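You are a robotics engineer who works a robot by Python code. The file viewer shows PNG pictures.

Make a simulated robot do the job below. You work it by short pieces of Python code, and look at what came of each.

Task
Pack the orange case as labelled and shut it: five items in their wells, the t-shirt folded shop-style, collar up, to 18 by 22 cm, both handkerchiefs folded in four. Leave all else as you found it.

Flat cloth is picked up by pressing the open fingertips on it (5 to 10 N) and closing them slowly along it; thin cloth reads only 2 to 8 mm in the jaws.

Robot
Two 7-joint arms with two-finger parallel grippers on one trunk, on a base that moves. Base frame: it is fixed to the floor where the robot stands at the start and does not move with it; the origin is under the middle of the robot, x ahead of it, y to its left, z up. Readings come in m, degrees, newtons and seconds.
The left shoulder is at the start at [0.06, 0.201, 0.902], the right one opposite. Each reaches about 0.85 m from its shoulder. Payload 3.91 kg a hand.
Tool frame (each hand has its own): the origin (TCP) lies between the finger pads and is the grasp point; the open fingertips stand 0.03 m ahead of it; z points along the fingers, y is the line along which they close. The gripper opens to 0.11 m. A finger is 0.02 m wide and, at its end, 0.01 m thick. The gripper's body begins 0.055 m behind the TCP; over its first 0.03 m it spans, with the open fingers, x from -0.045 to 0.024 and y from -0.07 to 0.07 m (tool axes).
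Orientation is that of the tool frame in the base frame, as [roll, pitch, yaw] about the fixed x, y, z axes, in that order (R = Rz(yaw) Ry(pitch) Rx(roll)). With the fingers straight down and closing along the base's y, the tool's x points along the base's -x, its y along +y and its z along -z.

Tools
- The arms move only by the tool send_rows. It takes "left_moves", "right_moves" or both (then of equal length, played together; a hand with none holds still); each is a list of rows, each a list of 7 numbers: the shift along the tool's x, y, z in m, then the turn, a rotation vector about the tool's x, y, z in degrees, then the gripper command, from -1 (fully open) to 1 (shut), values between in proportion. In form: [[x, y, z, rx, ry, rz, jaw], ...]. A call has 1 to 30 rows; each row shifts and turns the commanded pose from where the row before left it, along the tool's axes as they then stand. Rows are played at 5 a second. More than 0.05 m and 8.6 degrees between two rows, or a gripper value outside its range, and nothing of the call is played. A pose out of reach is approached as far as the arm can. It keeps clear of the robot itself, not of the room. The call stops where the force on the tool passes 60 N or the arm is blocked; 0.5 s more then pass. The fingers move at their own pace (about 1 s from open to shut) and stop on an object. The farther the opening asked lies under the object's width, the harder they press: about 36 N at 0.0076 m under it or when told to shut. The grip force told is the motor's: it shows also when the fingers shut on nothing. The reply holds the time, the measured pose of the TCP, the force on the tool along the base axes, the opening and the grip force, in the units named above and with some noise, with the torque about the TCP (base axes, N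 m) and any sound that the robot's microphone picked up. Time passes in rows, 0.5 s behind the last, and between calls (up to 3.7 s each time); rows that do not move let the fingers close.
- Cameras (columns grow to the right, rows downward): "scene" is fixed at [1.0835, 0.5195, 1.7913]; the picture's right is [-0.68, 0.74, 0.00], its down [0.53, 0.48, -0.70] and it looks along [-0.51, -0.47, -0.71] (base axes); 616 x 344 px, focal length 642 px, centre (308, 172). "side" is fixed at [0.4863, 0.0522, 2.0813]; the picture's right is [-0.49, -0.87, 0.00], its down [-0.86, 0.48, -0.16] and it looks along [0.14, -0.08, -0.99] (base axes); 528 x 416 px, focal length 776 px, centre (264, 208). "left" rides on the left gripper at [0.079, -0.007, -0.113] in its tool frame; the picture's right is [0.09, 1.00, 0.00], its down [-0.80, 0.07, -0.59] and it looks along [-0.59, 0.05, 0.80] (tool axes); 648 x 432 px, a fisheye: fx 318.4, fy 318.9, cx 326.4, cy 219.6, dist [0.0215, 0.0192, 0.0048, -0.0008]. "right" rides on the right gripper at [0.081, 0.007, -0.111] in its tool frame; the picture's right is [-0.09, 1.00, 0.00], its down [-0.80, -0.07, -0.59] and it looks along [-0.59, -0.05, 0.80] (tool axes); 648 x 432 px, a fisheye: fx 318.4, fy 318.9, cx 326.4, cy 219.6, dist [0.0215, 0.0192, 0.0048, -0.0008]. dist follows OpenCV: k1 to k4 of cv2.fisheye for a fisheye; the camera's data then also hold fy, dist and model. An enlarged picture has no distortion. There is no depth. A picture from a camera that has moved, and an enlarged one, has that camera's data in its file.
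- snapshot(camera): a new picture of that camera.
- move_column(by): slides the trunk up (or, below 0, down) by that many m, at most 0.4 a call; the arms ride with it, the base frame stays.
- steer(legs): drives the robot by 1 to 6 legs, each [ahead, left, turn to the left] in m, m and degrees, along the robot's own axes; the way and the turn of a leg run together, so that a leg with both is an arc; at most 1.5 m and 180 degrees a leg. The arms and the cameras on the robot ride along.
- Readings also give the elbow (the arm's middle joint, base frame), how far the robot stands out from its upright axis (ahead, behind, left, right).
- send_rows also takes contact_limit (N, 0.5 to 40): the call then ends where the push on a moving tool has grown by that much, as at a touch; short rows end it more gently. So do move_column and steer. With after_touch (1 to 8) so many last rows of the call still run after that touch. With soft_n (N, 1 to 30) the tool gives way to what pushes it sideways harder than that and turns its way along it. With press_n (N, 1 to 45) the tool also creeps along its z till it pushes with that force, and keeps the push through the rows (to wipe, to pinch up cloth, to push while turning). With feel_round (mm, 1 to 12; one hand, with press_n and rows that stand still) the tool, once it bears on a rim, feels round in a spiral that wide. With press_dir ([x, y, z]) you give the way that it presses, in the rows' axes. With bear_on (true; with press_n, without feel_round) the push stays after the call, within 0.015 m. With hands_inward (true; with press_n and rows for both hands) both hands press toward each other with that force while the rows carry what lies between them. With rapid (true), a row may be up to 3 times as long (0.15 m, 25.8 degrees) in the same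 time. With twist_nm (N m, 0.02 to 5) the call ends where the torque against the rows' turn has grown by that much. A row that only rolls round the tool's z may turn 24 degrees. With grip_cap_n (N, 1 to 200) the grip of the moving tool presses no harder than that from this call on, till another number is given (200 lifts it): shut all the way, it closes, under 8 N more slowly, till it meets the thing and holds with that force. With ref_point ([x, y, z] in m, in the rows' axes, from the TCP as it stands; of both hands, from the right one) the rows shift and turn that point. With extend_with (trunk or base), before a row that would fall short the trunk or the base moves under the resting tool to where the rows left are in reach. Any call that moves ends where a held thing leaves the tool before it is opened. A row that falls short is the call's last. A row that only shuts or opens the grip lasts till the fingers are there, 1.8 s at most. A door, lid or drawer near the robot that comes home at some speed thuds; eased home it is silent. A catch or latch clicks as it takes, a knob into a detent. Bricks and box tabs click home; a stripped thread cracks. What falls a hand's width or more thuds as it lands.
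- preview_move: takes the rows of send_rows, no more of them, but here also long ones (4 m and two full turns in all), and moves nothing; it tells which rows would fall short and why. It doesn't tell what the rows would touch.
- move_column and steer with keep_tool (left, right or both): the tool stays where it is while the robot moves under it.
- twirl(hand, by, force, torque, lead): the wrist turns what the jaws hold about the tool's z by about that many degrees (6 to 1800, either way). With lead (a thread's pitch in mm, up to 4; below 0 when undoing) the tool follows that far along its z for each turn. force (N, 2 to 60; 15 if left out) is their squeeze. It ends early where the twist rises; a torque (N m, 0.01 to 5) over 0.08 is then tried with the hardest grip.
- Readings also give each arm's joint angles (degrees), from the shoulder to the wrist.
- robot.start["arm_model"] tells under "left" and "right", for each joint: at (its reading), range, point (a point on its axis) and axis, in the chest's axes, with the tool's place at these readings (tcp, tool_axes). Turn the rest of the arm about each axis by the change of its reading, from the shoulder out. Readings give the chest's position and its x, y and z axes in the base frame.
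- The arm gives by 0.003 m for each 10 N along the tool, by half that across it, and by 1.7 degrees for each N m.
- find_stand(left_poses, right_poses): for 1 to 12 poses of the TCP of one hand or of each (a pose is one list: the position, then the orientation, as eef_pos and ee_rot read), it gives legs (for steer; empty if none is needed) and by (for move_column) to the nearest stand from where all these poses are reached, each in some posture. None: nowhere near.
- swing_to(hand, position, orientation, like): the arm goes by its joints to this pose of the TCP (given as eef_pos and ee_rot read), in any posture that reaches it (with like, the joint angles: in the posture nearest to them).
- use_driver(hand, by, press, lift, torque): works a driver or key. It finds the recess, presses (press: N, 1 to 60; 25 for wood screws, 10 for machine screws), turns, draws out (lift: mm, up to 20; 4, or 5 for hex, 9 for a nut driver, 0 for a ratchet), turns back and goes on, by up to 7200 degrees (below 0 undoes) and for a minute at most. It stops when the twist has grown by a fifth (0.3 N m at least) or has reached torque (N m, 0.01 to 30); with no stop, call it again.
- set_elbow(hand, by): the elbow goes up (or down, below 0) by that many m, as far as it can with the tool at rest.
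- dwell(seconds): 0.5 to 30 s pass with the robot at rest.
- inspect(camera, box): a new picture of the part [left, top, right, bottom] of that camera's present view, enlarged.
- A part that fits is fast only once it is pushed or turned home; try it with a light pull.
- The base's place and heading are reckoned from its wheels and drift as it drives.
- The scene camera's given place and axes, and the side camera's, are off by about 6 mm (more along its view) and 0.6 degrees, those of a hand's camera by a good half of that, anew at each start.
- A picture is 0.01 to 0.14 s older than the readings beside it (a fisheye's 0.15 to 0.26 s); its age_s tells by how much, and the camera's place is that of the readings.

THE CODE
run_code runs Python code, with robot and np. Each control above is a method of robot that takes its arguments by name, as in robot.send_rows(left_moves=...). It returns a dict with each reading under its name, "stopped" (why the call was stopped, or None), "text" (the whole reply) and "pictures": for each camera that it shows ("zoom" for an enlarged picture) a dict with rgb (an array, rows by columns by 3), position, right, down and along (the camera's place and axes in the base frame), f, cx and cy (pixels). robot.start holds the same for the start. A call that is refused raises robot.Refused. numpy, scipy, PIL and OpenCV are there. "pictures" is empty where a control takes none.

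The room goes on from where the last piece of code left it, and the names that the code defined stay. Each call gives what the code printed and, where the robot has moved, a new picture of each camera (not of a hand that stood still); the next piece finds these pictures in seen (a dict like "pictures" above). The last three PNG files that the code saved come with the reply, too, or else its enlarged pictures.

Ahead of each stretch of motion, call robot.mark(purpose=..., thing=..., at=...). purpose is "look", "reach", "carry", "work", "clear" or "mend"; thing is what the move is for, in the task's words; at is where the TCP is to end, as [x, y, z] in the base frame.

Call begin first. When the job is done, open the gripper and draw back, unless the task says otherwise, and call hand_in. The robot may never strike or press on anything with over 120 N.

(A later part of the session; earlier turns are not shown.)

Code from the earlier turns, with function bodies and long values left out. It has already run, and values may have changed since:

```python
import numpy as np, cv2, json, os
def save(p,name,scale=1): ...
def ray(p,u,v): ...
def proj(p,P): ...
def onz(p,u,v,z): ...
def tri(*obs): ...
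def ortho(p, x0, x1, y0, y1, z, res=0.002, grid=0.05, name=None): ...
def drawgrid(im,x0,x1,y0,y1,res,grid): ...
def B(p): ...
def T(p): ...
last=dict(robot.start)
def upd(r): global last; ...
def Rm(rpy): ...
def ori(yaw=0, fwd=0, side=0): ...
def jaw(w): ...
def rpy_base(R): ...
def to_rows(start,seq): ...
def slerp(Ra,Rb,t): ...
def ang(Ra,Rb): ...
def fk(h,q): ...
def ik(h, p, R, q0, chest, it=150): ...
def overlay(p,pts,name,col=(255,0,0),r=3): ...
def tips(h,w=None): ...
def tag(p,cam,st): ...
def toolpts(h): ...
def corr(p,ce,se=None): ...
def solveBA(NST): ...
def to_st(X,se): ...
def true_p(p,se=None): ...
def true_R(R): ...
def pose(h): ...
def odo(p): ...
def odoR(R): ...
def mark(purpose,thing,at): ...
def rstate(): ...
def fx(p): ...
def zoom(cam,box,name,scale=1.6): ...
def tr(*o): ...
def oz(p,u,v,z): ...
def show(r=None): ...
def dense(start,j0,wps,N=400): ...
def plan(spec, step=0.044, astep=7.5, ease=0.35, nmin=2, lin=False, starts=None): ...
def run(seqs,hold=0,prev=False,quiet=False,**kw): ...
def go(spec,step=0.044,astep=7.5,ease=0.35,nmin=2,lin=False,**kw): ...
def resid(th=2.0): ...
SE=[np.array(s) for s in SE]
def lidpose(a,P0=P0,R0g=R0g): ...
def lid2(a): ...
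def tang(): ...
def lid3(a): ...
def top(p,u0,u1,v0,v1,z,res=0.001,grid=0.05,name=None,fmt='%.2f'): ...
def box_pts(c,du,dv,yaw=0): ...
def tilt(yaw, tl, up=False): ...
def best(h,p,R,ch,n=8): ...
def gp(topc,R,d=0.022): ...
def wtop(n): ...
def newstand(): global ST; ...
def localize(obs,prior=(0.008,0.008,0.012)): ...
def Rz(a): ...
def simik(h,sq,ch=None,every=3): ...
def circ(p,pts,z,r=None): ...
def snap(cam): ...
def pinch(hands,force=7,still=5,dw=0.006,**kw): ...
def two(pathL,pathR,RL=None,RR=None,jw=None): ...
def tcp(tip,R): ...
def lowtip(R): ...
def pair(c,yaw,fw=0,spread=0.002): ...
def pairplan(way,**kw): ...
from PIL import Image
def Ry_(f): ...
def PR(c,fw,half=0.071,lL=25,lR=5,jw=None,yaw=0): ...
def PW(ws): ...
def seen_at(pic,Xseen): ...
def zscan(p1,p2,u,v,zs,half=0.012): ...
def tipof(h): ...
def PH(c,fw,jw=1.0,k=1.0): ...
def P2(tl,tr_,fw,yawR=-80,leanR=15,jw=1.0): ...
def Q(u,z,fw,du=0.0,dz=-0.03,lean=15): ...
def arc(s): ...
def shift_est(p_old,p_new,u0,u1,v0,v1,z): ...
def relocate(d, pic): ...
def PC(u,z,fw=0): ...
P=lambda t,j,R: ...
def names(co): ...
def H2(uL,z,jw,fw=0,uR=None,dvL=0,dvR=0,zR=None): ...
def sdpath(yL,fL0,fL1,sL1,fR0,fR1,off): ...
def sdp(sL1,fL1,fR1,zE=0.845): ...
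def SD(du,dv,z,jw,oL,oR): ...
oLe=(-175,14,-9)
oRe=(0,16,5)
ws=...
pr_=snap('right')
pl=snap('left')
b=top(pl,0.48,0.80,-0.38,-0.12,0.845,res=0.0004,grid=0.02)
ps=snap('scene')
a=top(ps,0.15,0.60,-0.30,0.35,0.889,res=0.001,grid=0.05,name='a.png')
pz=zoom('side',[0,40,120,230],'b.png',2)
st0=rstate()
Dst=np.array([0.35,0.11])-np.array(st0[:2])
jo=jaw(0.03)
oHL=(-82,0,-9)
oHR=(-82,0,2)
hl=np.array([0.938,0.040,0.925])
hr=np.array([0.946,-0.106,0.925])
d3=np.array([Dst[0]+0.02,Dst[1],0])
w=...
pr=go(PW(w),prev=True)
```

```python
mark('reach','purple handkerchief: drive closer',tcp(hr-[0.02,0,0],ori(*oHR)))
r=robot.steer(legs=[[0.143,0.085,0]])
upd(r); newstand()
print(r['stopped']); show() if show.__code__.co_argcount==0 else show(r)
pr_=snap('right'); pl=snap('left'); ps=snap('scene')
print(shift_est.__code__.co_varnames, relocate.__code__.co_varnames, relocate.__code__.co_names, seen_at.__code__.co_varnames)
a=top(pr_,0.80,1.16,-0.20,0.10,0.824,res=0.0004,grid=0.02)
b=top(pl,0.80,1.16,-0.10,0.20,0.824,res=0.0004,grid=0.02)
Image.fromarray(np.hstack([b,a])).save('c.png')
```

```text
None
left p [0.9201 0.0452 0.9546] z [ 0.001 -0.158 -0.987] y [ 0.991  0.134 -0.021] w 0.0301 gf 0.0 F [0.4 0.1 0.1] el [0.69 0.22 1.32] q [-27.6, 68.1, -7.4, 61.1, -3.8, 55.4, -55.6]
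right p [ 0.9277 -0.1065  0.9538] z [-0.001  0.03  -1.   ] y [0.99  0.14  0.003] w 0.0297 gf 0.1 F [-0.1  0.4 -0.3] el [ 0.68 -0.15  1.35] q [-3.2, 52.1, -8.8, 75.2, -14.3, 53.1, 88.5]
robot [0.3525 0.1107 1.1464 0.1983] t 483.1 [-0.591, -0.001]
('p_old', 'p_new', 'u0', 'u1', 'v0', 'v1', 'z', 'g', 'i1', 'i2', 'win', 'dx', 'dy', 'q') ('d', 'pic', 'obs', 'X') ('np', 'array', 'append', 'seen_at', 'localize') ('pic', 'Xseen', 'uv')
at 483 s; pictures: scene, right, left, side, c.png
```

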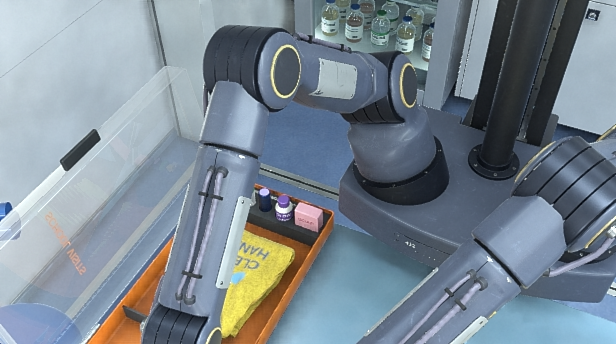

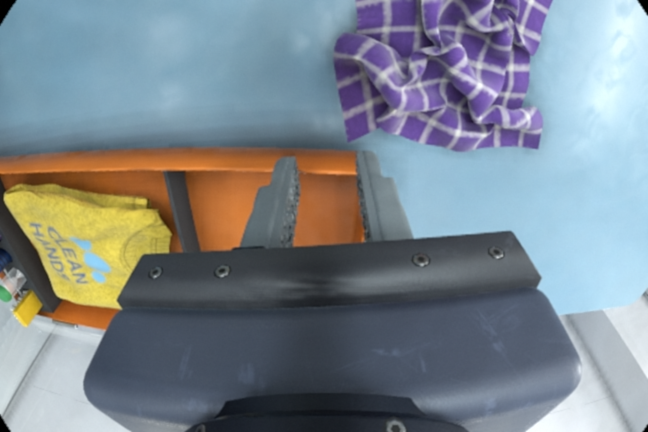

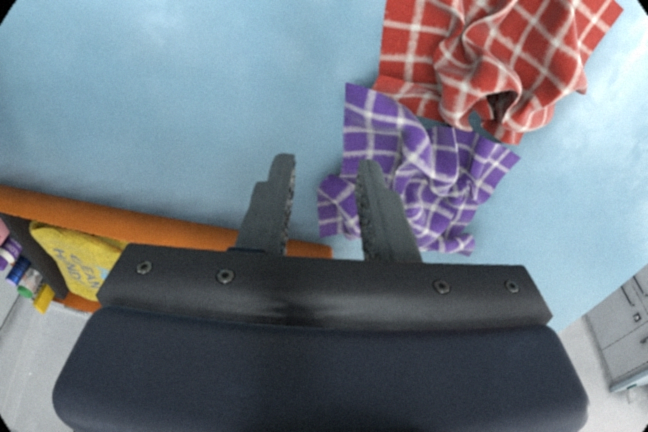

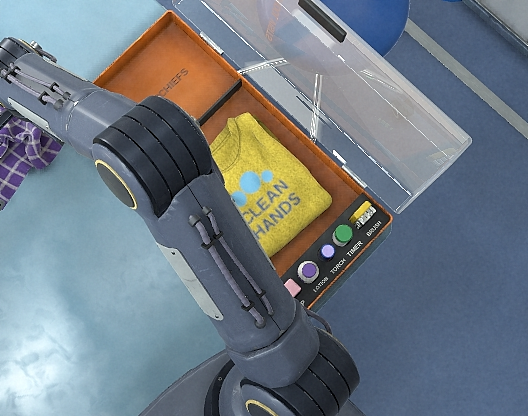

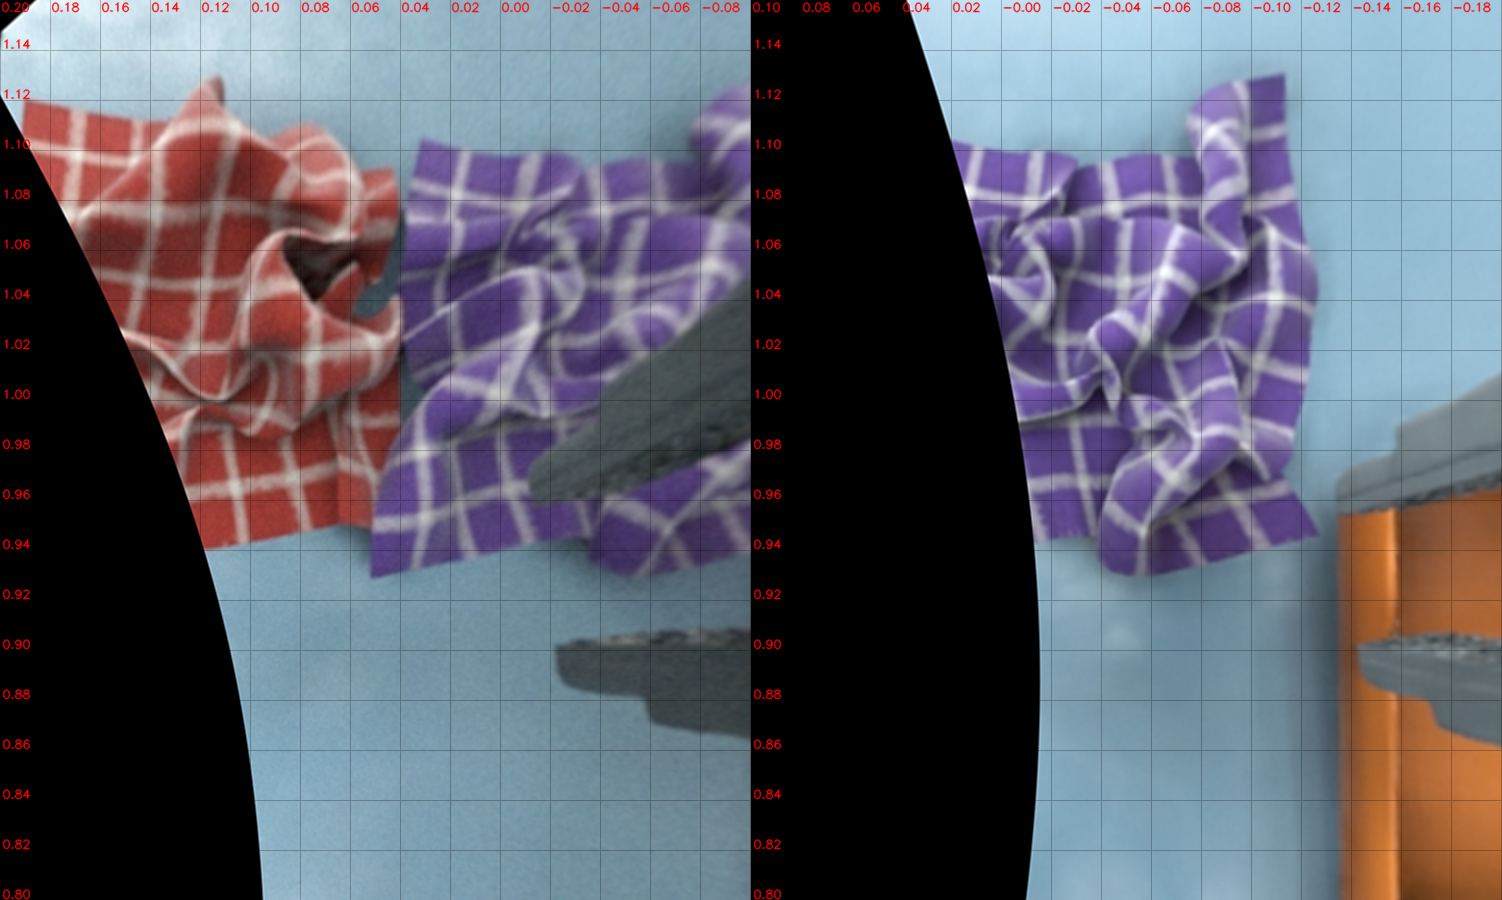

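```python
print(shift_est(pz,pr_,0.915,0.975,-0.125,-0.02,0.824))
import copy
SE_bak=copy.deepcopy(SE)
relocate(np.array([0.004,0.0015]),pr_)
print(rstate())
pr_=snap('right'); pl=snap('left')
print(shift_est(pz,pr_,0.915,0.975,-0.125,-0.02,0.824))
a=top(pr_,0.90,1.00,-0.15,-0.05,0.823,res=0.0002,grid=0.01)
b=top(pl,0.90,1.00,-0.02,0.08,0.823,res=0.0002,grid=0.01)
Image.fromarray(np.hstack([b,a])).save('c.png')
pd=zoom('side',[160,90,360,290],'z.png',1.0)
top(pd,0.50,0.80,-0.39,-0.11,0.845,res=0.0004,grid=0.02,name='a.png')
```

```text
(array([ 0.0009, -0.0021]), 0.0777512925642508)
stand error [-11.3133  -9.1146   0.2158] resid mm [0. 0. 0.]
[0.3485 0.1092 1.1464 0.1982]
(array([-0.0008, -0.0027]), 0.1486556500564387)
at 483 s; pictures: c.png, z.png, a.png
```

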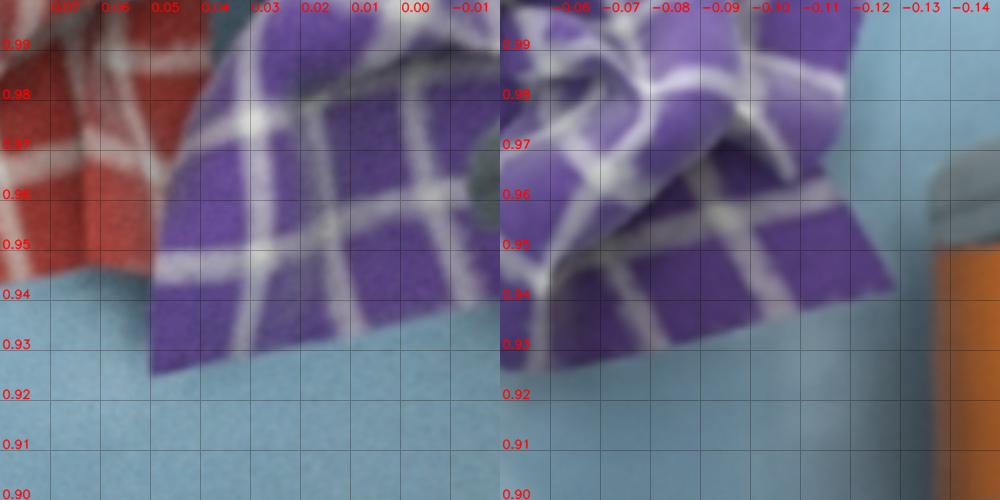

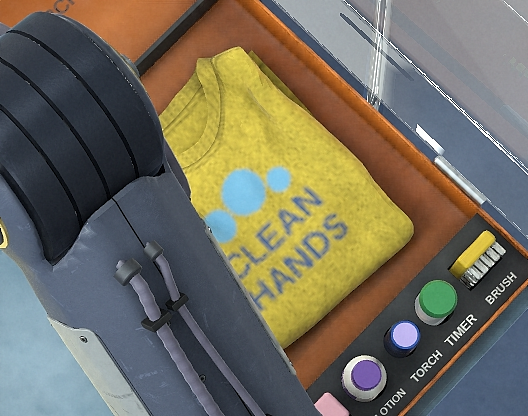

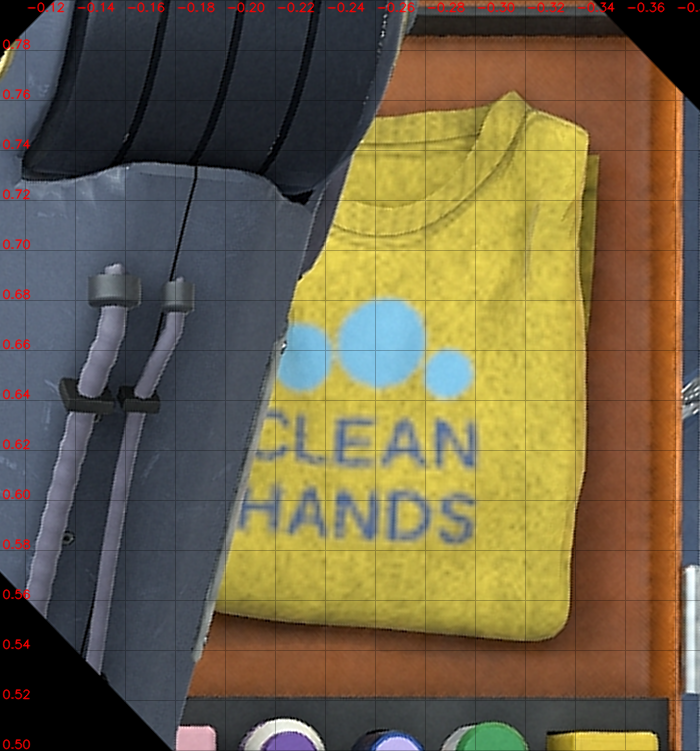

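```python
oHL=(-80,0,-7); oHR=(-80,0,0)
def HH(tl_,tr__,jl,jr,oL=None,oR=None):
    return {'left':P(tl_,jl,ori(*(oL or oHL))),'right':P(tr__,jr,ori(*(oR or oHR)))}
def HC(u,v,z,half,jw=1.0,fw=0,sl=-4,sr=4,yaw=-90):
    return {'left':P([u,v+half,z],jw,ori(yaw,fw,sl)),'right':P([u,v-half,z],jw,ori(yaw,fw,sr))}
jl,jr=jaw(0.028),jaw(0.024)
app=[HH([0.937,0.030,0.875],[0.943,-0.107,0.875],jl,jr),HH([0.9385,0.029,0.8255],[0.9445,-0.107,0.8245],jl,jr)]
rest=[HC(0.89,0.01,0.95,0.08),HC(0.86,0.04,1.09,0.09,fw=10),HC(0.74,0.04,0.95,0.10),HC(0.64,0.04,0.85,0.10),HC(0.74,0.04,0.91,0.10),HC(0.86,0.04,0.85,0.10)]
pr=go(PW(app+rest),prev=True)
pr=go(PW(app),prev=True)
if 'every row' in pr['text']:
    mark('reach','purple handkerchief: near corners',tcp(np.array([0.9445,-0.107,0.823]),ori(*oHR)))
    r=go(PW(app),step=0.03)
    print(tipof('left'),tipof('right'))
pr_=snap('right'); pl=snap('left')
a=top(pr_,0.90,1.00,-0.15,-0.05,0.823,res=0.0002,grid=0.01)
b=top(pl,0.90,1.00,-0.02,0.08,0.823,res=0.0002,grid=0.01)
Image.fromarray(np.hstack([b,a])).save('c.png')
```

```text
24 rows; every row is in reach
4 rows; every row is in reach
  | left joints allow a turn about the tool's z of: [130.0, -250.0]
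  | right joints allow a turn about the tool's z of: [120.0, -280.0]
left p [0.9385 0.0312 0.8561] z [ 0.001 -0.122 -0.993] y [ 0.986  0.167 -0.019] w 0.0273 gf 0.1 F [0.1 0.1 0. ] el [0.71 0.19 1.23] q [-25.1, 83.9, -8.3, 47.6, -4.7, 53.9, -53.7]
right p [ 0.9436 -0.1072  0.8563] z [-0.     0.002 -1.   ] y [ 0.985  0.173 -0.   ] w 0.0238 gf 0.0 F [ 0.3 -0.1 -0.3] el [ 0.71 -0.13  1.28] q [-0.6, 66.0, -10.0, 67.2, -14.9, 46.7, 87.0]
robot [0.3483 0.109  1.1464 0.1982] t 485.3 [-0.591, -0.001]
[0.9385 0.0276 0.8263] [ 0.9436 -0.1071  0.8263]
at 485 s; pictures: scene, right, left, side, c.png
```

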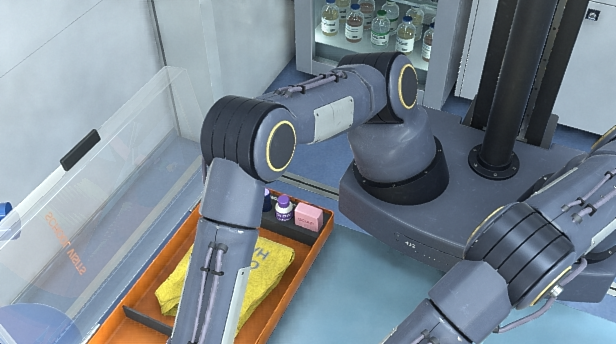

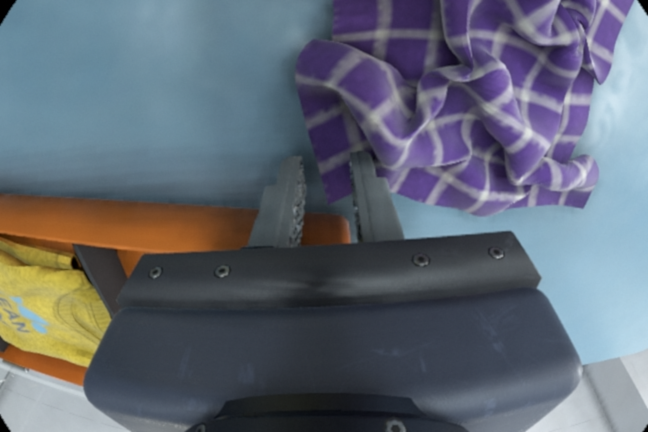

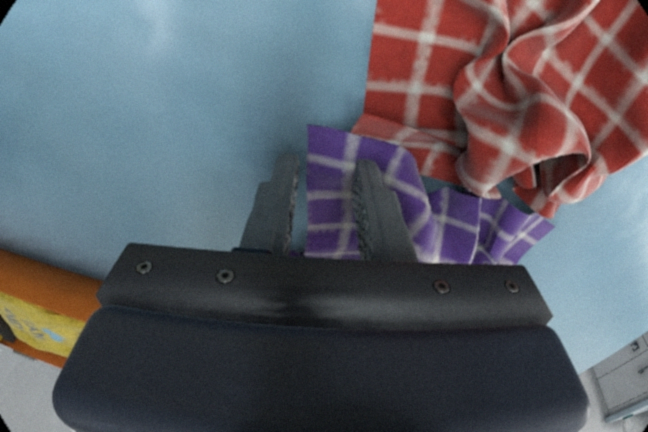

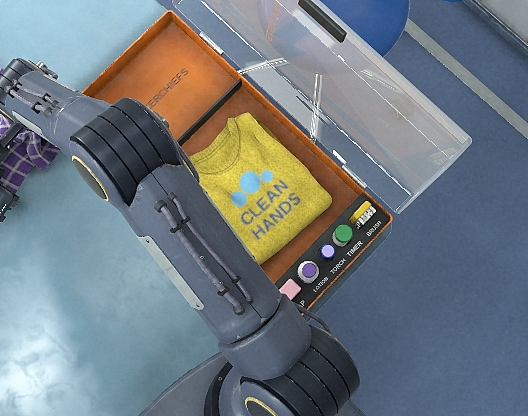

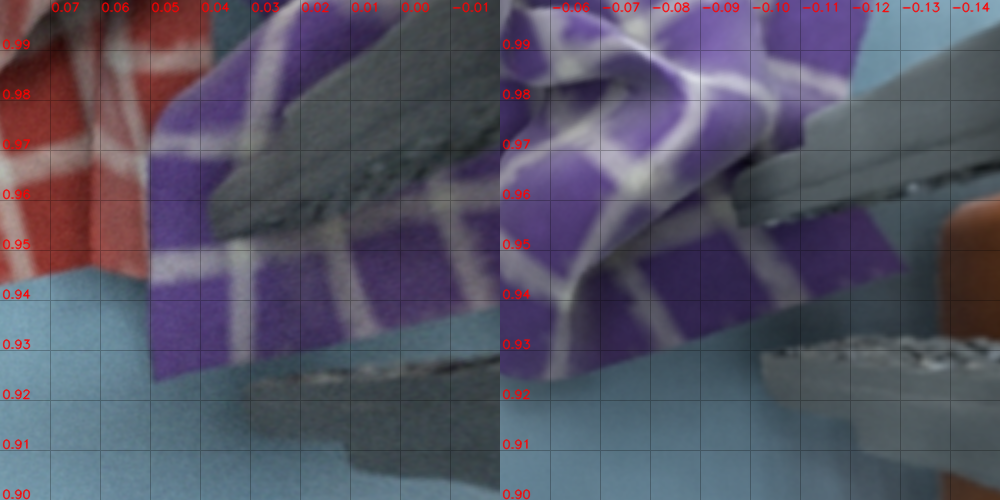

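```python
r=go(PW([HH([0.939,0.029,0.8232],[0.9448,-0.107,0.8222],jl,jr)]),quiet=True,nmin=1)
r=pinch(['left','right'],force=5,still=3,dw=0.005)
print(tipof('left'),tipof('right'))
pr_=snap('right'); pl=snap('left')
Image.fromarray(np.hstack([pl['rgb'],pr_['rgb']])).resize((1944,648)).save('b.png')
```

```text
| left joints allow a turn about the tool's z of: [130.0, -250.0]
  | right joints allow a turn about the tool's z of: [120.0, -280.0]
left p [0.9393 0.0325 0.8524] z [ 0.001 -0.12  -0.993] y [ 0.984  0.179 -0.021] w 0.0018 gf 36.4 F [ 0.1 -0.8  6.4] el [0.71 0.19 1.23] q [-24.8, 84.5, -8.3, 46.9, -4.7, 53.9, -53.3]
right p [ 0.9461 -0.107   0.8514] z [ 0.006 -0.003 -1.   ] y [0.985 0.175 0.005] w 0.0 gf 27.6 F [0.7 0.2 3. ] el [ 0.72 -0.13  1.27] q [-0.5, 67.0, -10.3, 66.3, -14.9, 46.3, 87.0]
robot [0.3477 0.1092 1.1464 0.2037] t 491.2 [-0.591, -0.001]
[0.9393 0.0289 0.8226] [ 0.9463 -0.1071  0.8214]
at 491 s; pictures: scene, right, left, side, b.png
```

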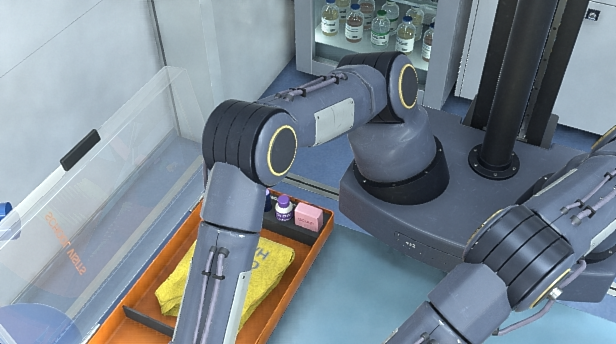

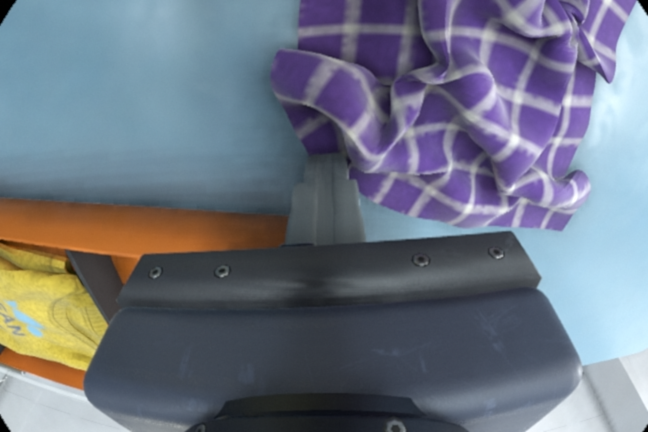

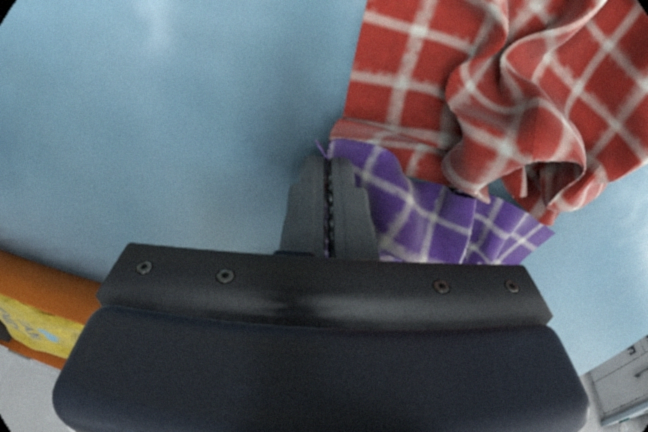

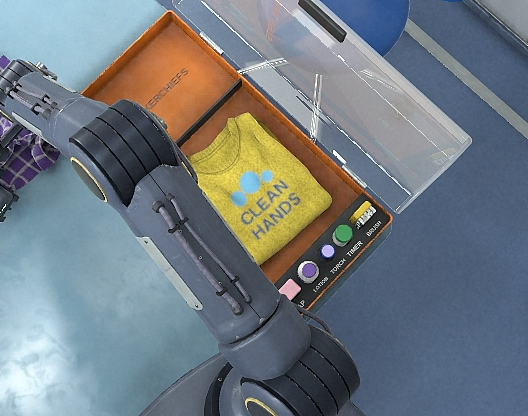

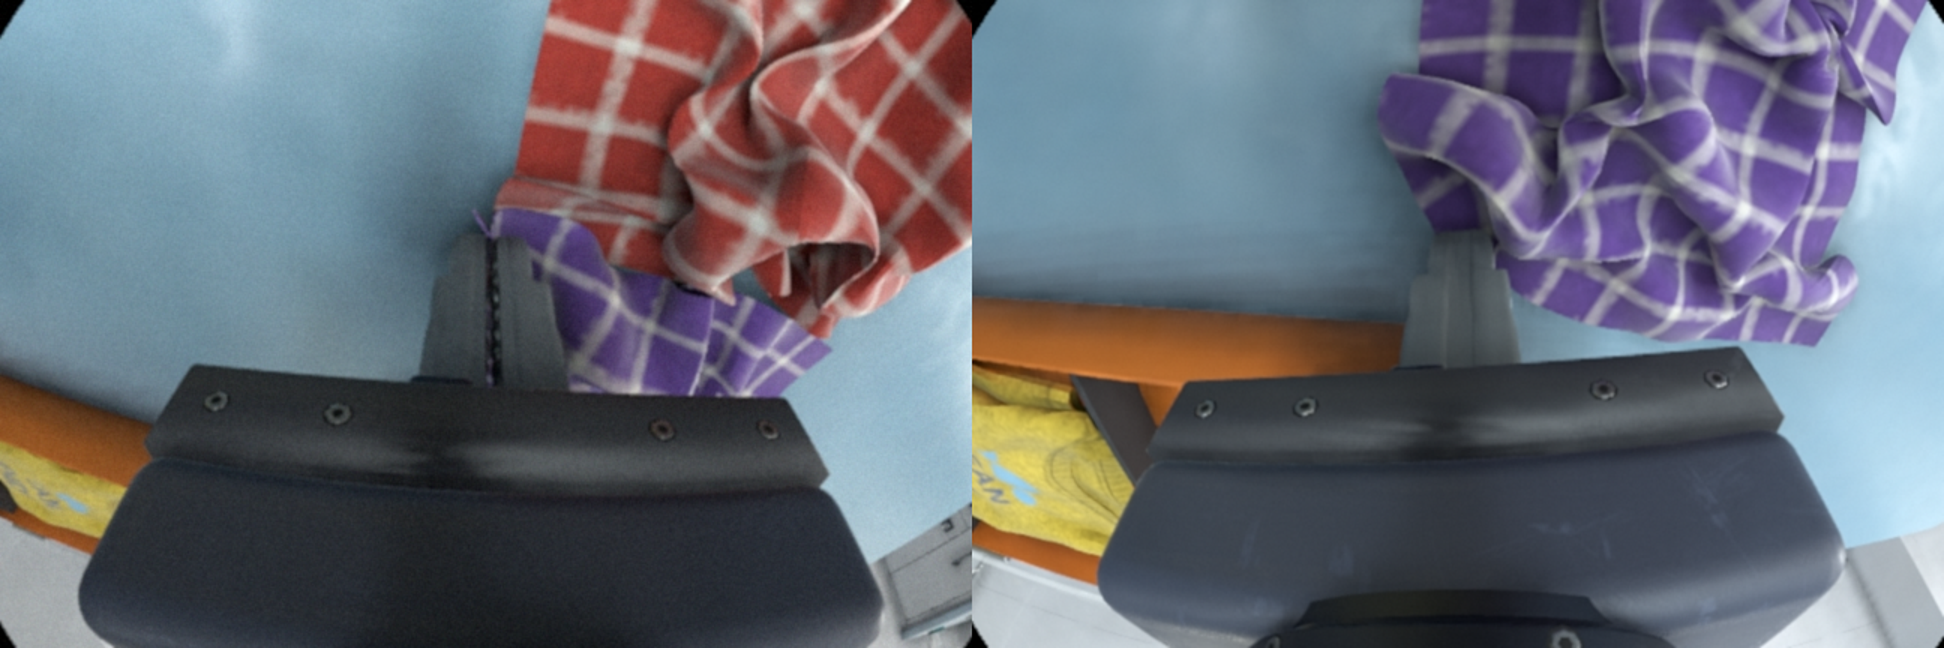

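```python
mark('mend','purple handkerchief: right corner',tcp(np.array([0.946,-0.107,0.84]),ori(*oHR)))
r=go({'right':[P([0.946,-0.107,0.831],1.0,ori(*oHR)),P([0.946,-0.107,0.846],jaw(0.032),ori(*oHR))]},step=0.01,quiet=True,hold=1)
pr_=snap('right'); pl=snap('left')
a=top(pr_,0.89,1.01,-0.16,-0.04,0.823,res=0.00015,grid=0.01,name='c.png')
Image.fromarray(np.hstack([pl['rgb'],pr_['rgb']])).resize((1944,648)).save('b.png')
```

```text
at 492 s; pictures: scene, right, side, c.png, b.png
```

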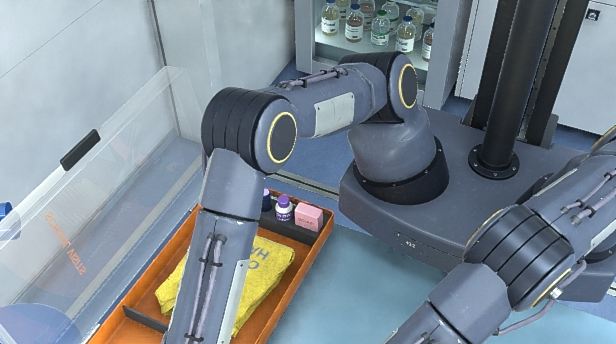

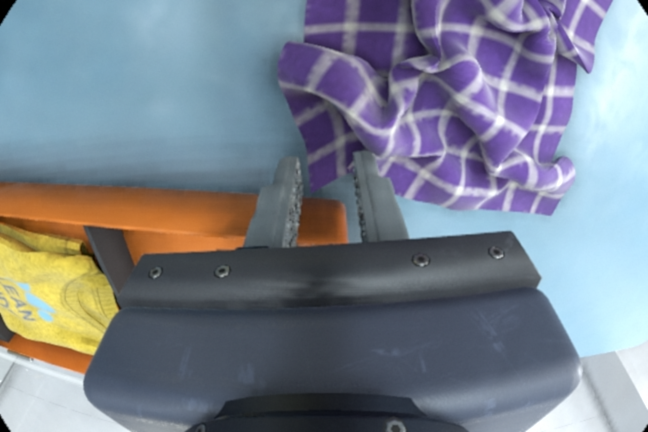

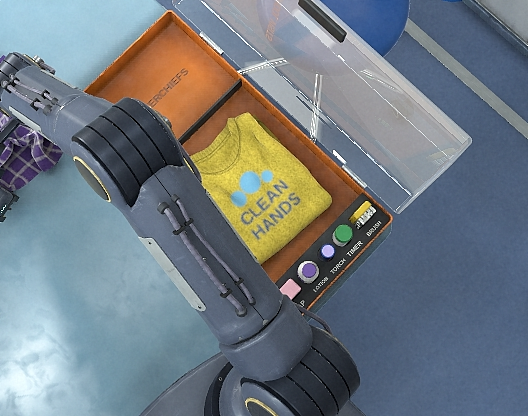

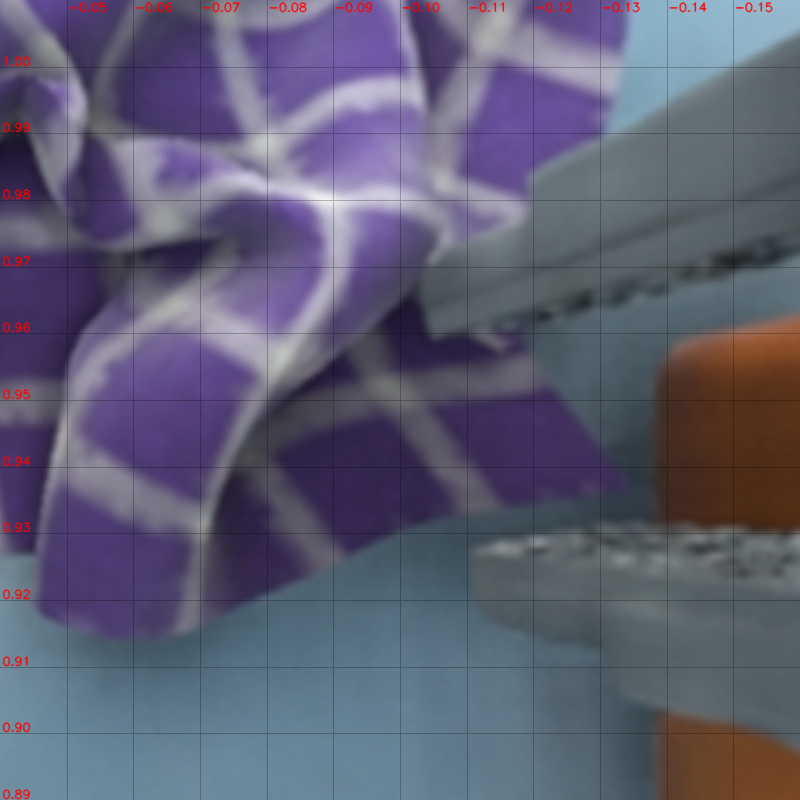

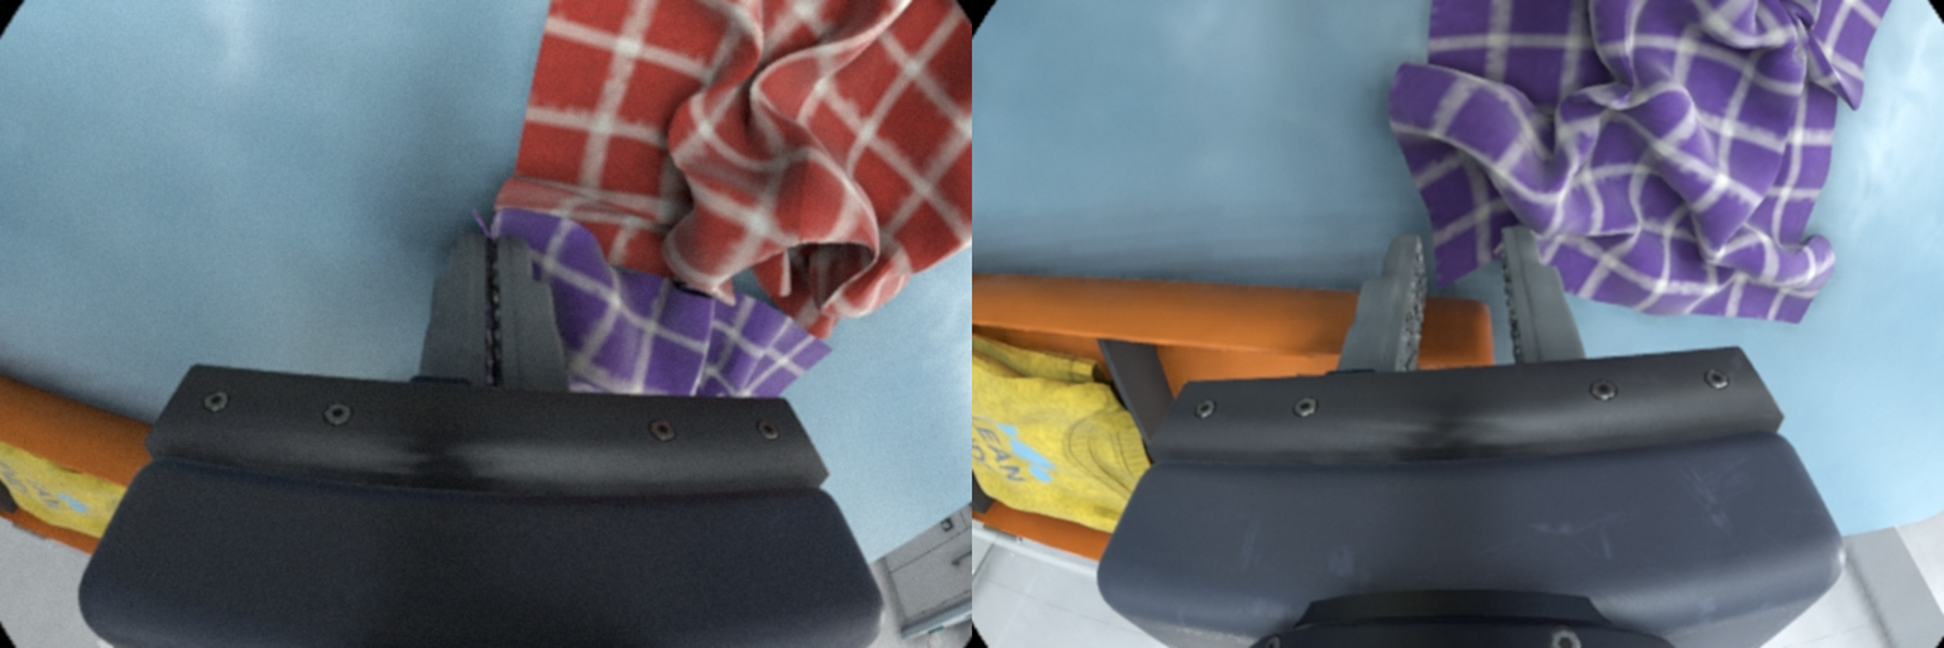

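```python
mark('work','purple handkerchief: draw it out by its left corner',tcp(np.array([0.865,0.115,0.85]),ori(-100,0,-7)))
w=[{'left':P([0.925,0.04,0.85],1.0,ori(-83,0,-7)),'right':P([0.94,-0.105,0.885],jaw(0.036),ori(-80,0,0))},
   {'left':P([0.865,0.115,0.848],1.0,ori(-102,0,-7)),'right':P([0.925,-0.085,0.895],jaw(0.036),ori(-80,0,0))}]
pr=go(PW(w),prev=True,step=0.02)
if 'every row' in pr['text']:
    r=go(PW(w),step=0.02)
pr_=snap('right'); pl=snap('left')
a=top(pr_,0.84,1.14,-0.16,0.04,0.823,res=0.0003,grid=0.02)
b=top(pl,0.84,1.14,-0.02,0.22,0.823,res=0.0003,grid=0.02)
Image.fromarray(np.hstack([b,a])).save('c.png')
Image.fromarray(np.hstack([pl['rgb'],pr_['rgb']])).resize((1944,648)).save('b.png')
```

```text
9 rows; every row is in reach
  | left joints allow a turn about the tool's z of: [120.0, -290.0]
  | right joints allow a turn about the tool's z of: [120.0, -290.0]
left p [0.8652 0.1194 0.8761] z [-0.008 -0.121 -0.993] y [ 0.978 -0.208  0.017] w 0.0018 gf 35.6 F [ 0.2 -0.1 -0.1] el [0.69 0.26 1.31] q [-19.6, 65.4, -4.8, 81.3, -12.9, 38.4, -74.3]
right p [ 0.9254 -0.0841  0.925 ] z [ 0.001 -0.007 -1.   ] y [ 0.985  0.173 -0.   ] w 0.036 gf 0.2 F [ 0.   0.  -0.8] el [ 0.69 -0.12  1.33] q [-6.8, 56.7, -11.3, 74.7, -14.5, 50.0, 90.1]
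robot [0.3481 0.1095 1.1464 0.1982] t 494.6 [-0.591, -0.001]
at 495 s; pictures: scene, right, left, side, c.png, b.png
```

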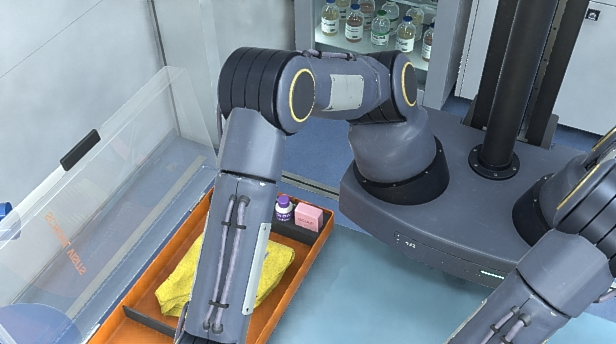

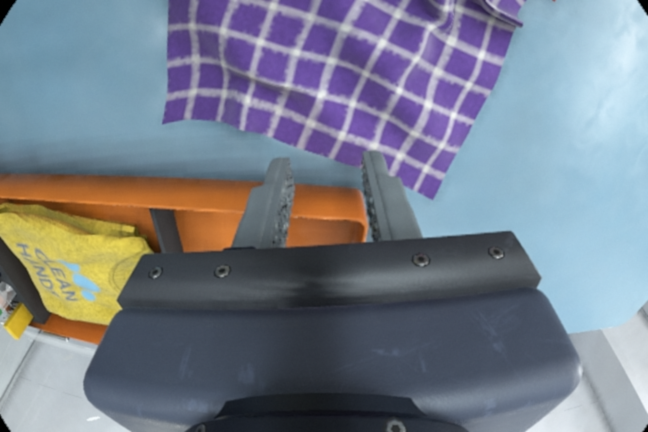

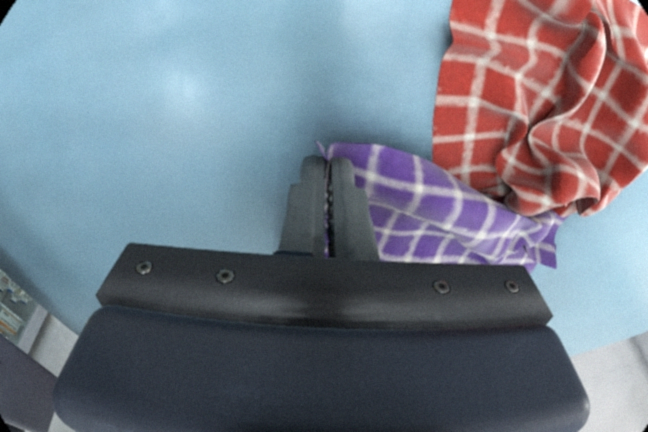

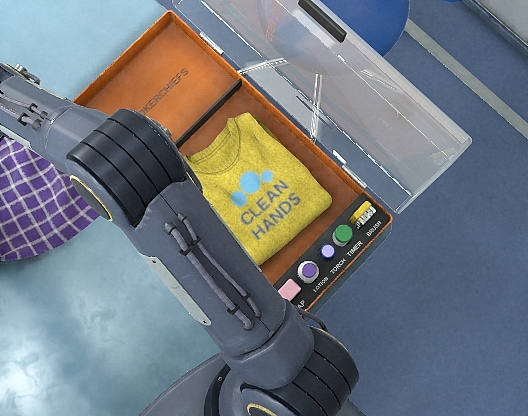

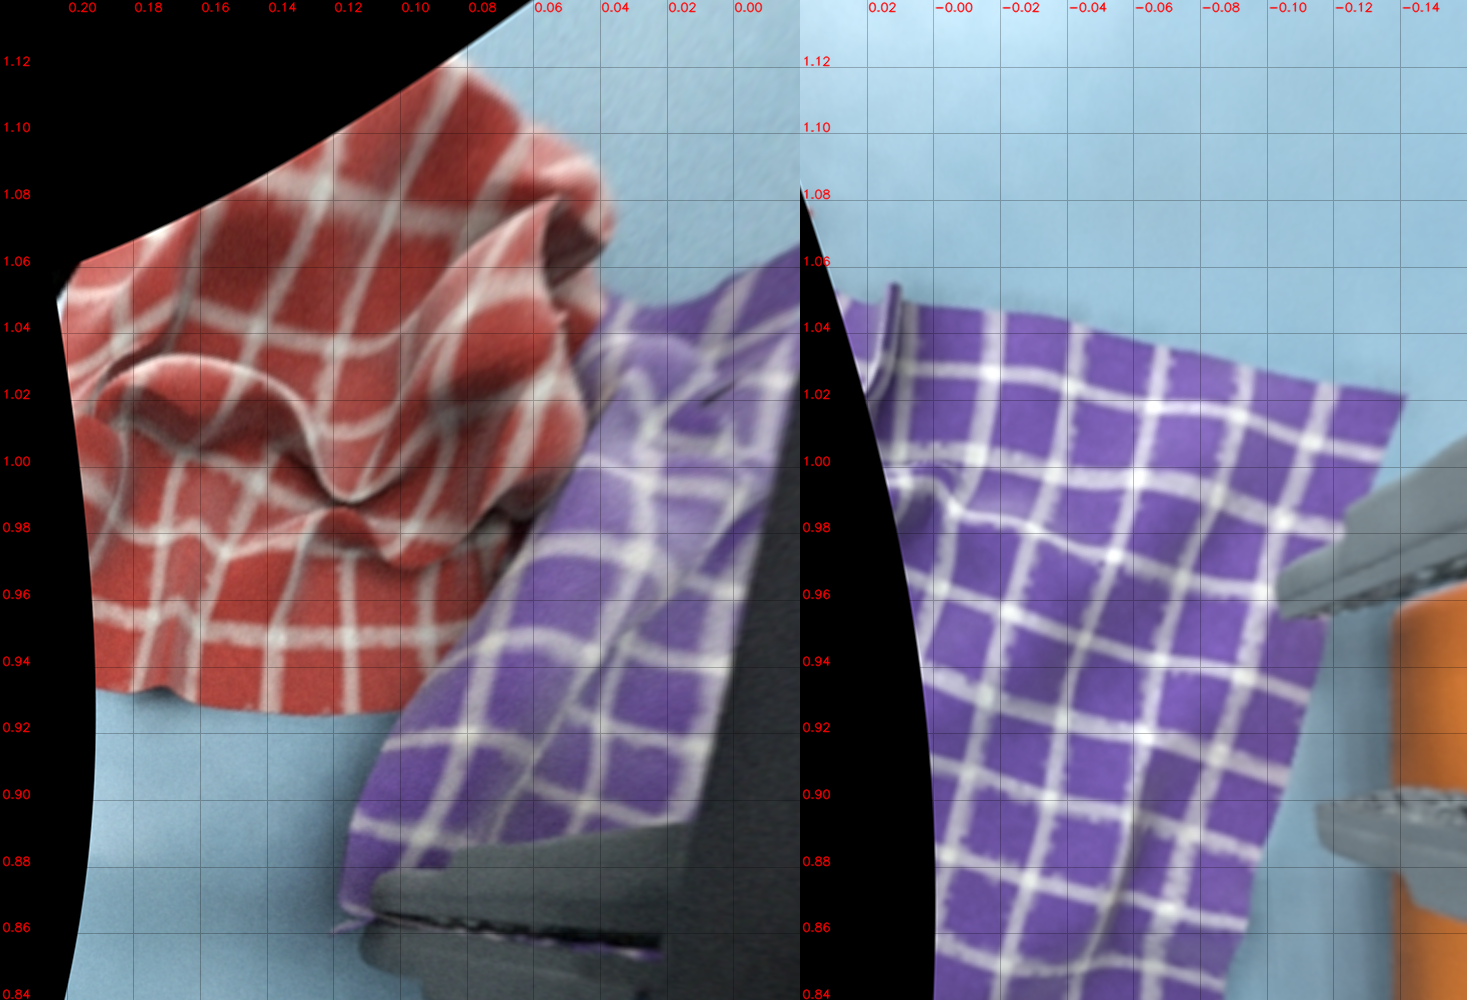

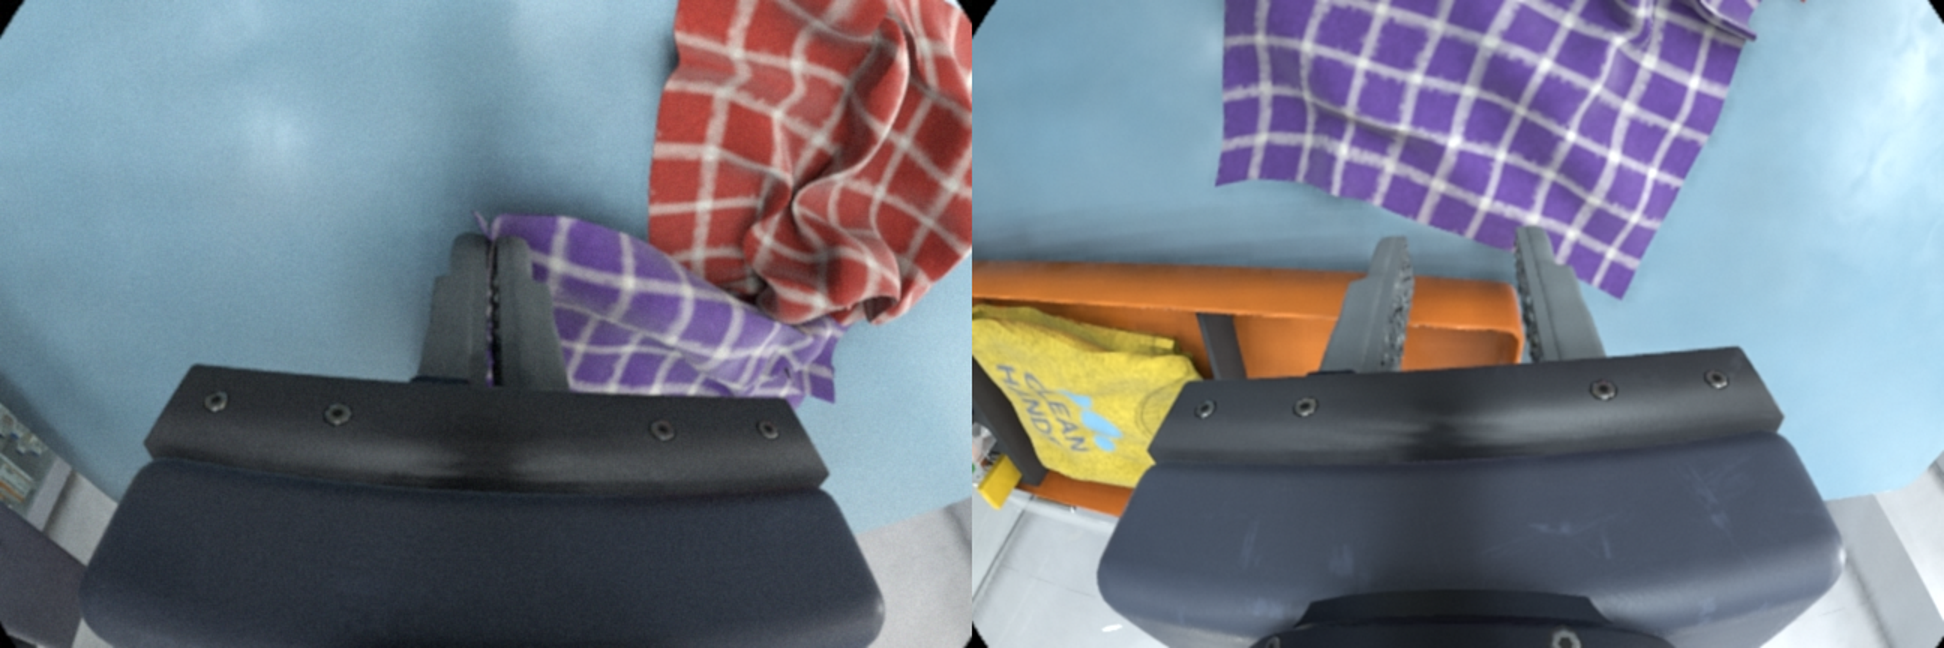

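```python
a=top(pr_,0.76,1.08,-0.16,0.08,0.823,res=0.0003,grid=0.02)
pd=zoom('side',[0,120,190,300],'z.png',1.0)
b=top(pd,0.76,1.08,-0.12,0.16,0.823,res=0.0003,grid=0.02)
Image.fromarray(np.hstack([b,a])).save('c.png')
```

```text
at 495 s; pictures: z.png, c.png
```

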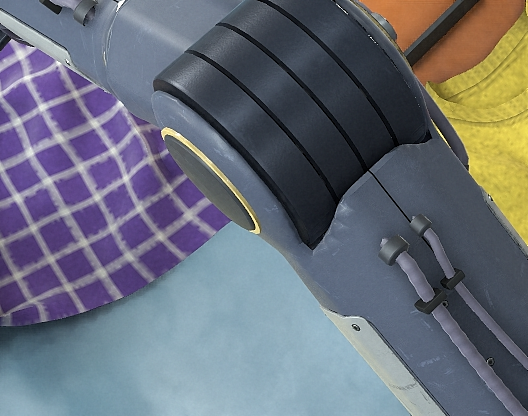

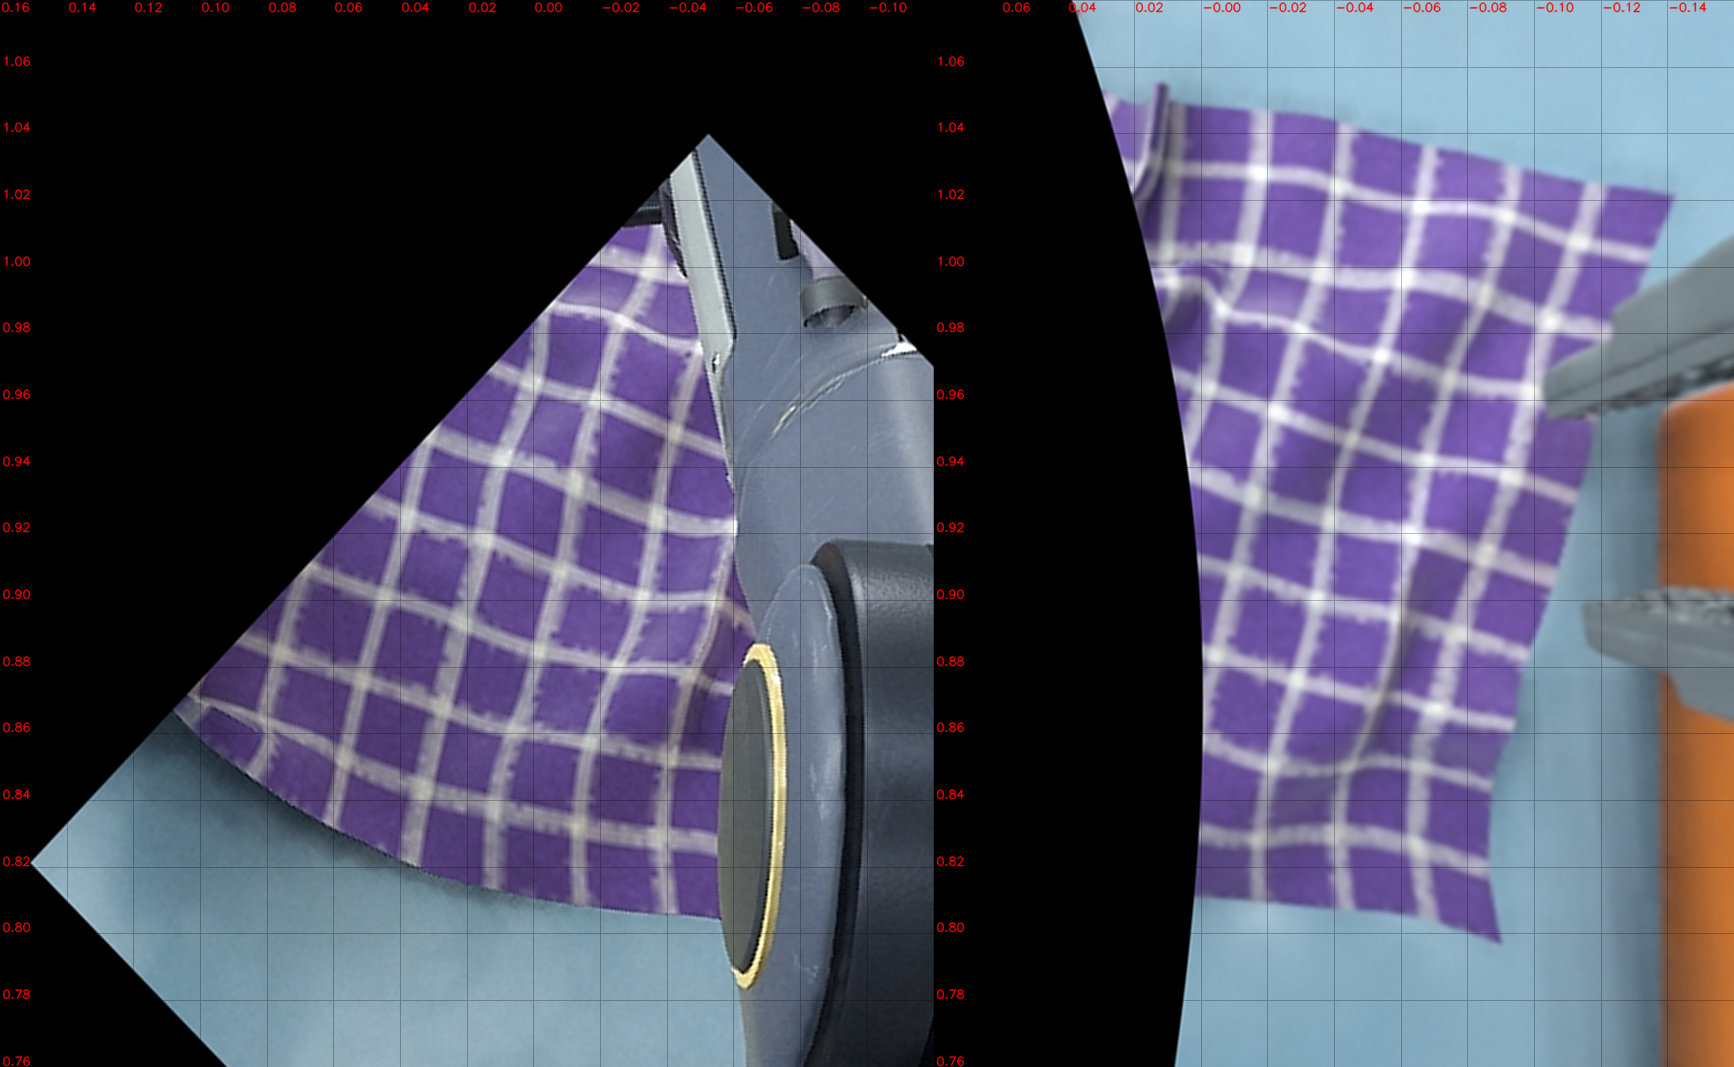

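```python
Rp=ori(-95,0,0)
tp=np.array([0.824,-0.072,0.8245])
mark('reach','purple handkerchief: right corner',tcp(tp,Rp))
sp={'right':[P([0.84,-0.074,0.875],jaw(0.033),Rp),P(tp,jaw(0.033),Rp)]}
pr=go(sp,prev=True,step=0.03)
if 'every row' in pr['text']:
    r=go(sp,step=0.03,quiet=True)
print(tipof('right'))
pr_=snap('right')
a=top(pr_,0.77,0.89,-0.13,-0.01,0.823,res=0.00015,grid=0.01,name='c.png')
```

```text
7 rows; every row is in reach
[ 0.8231 -0.0714  0.8243]
at 496 s; pictures: scene, right, side, c.png
```

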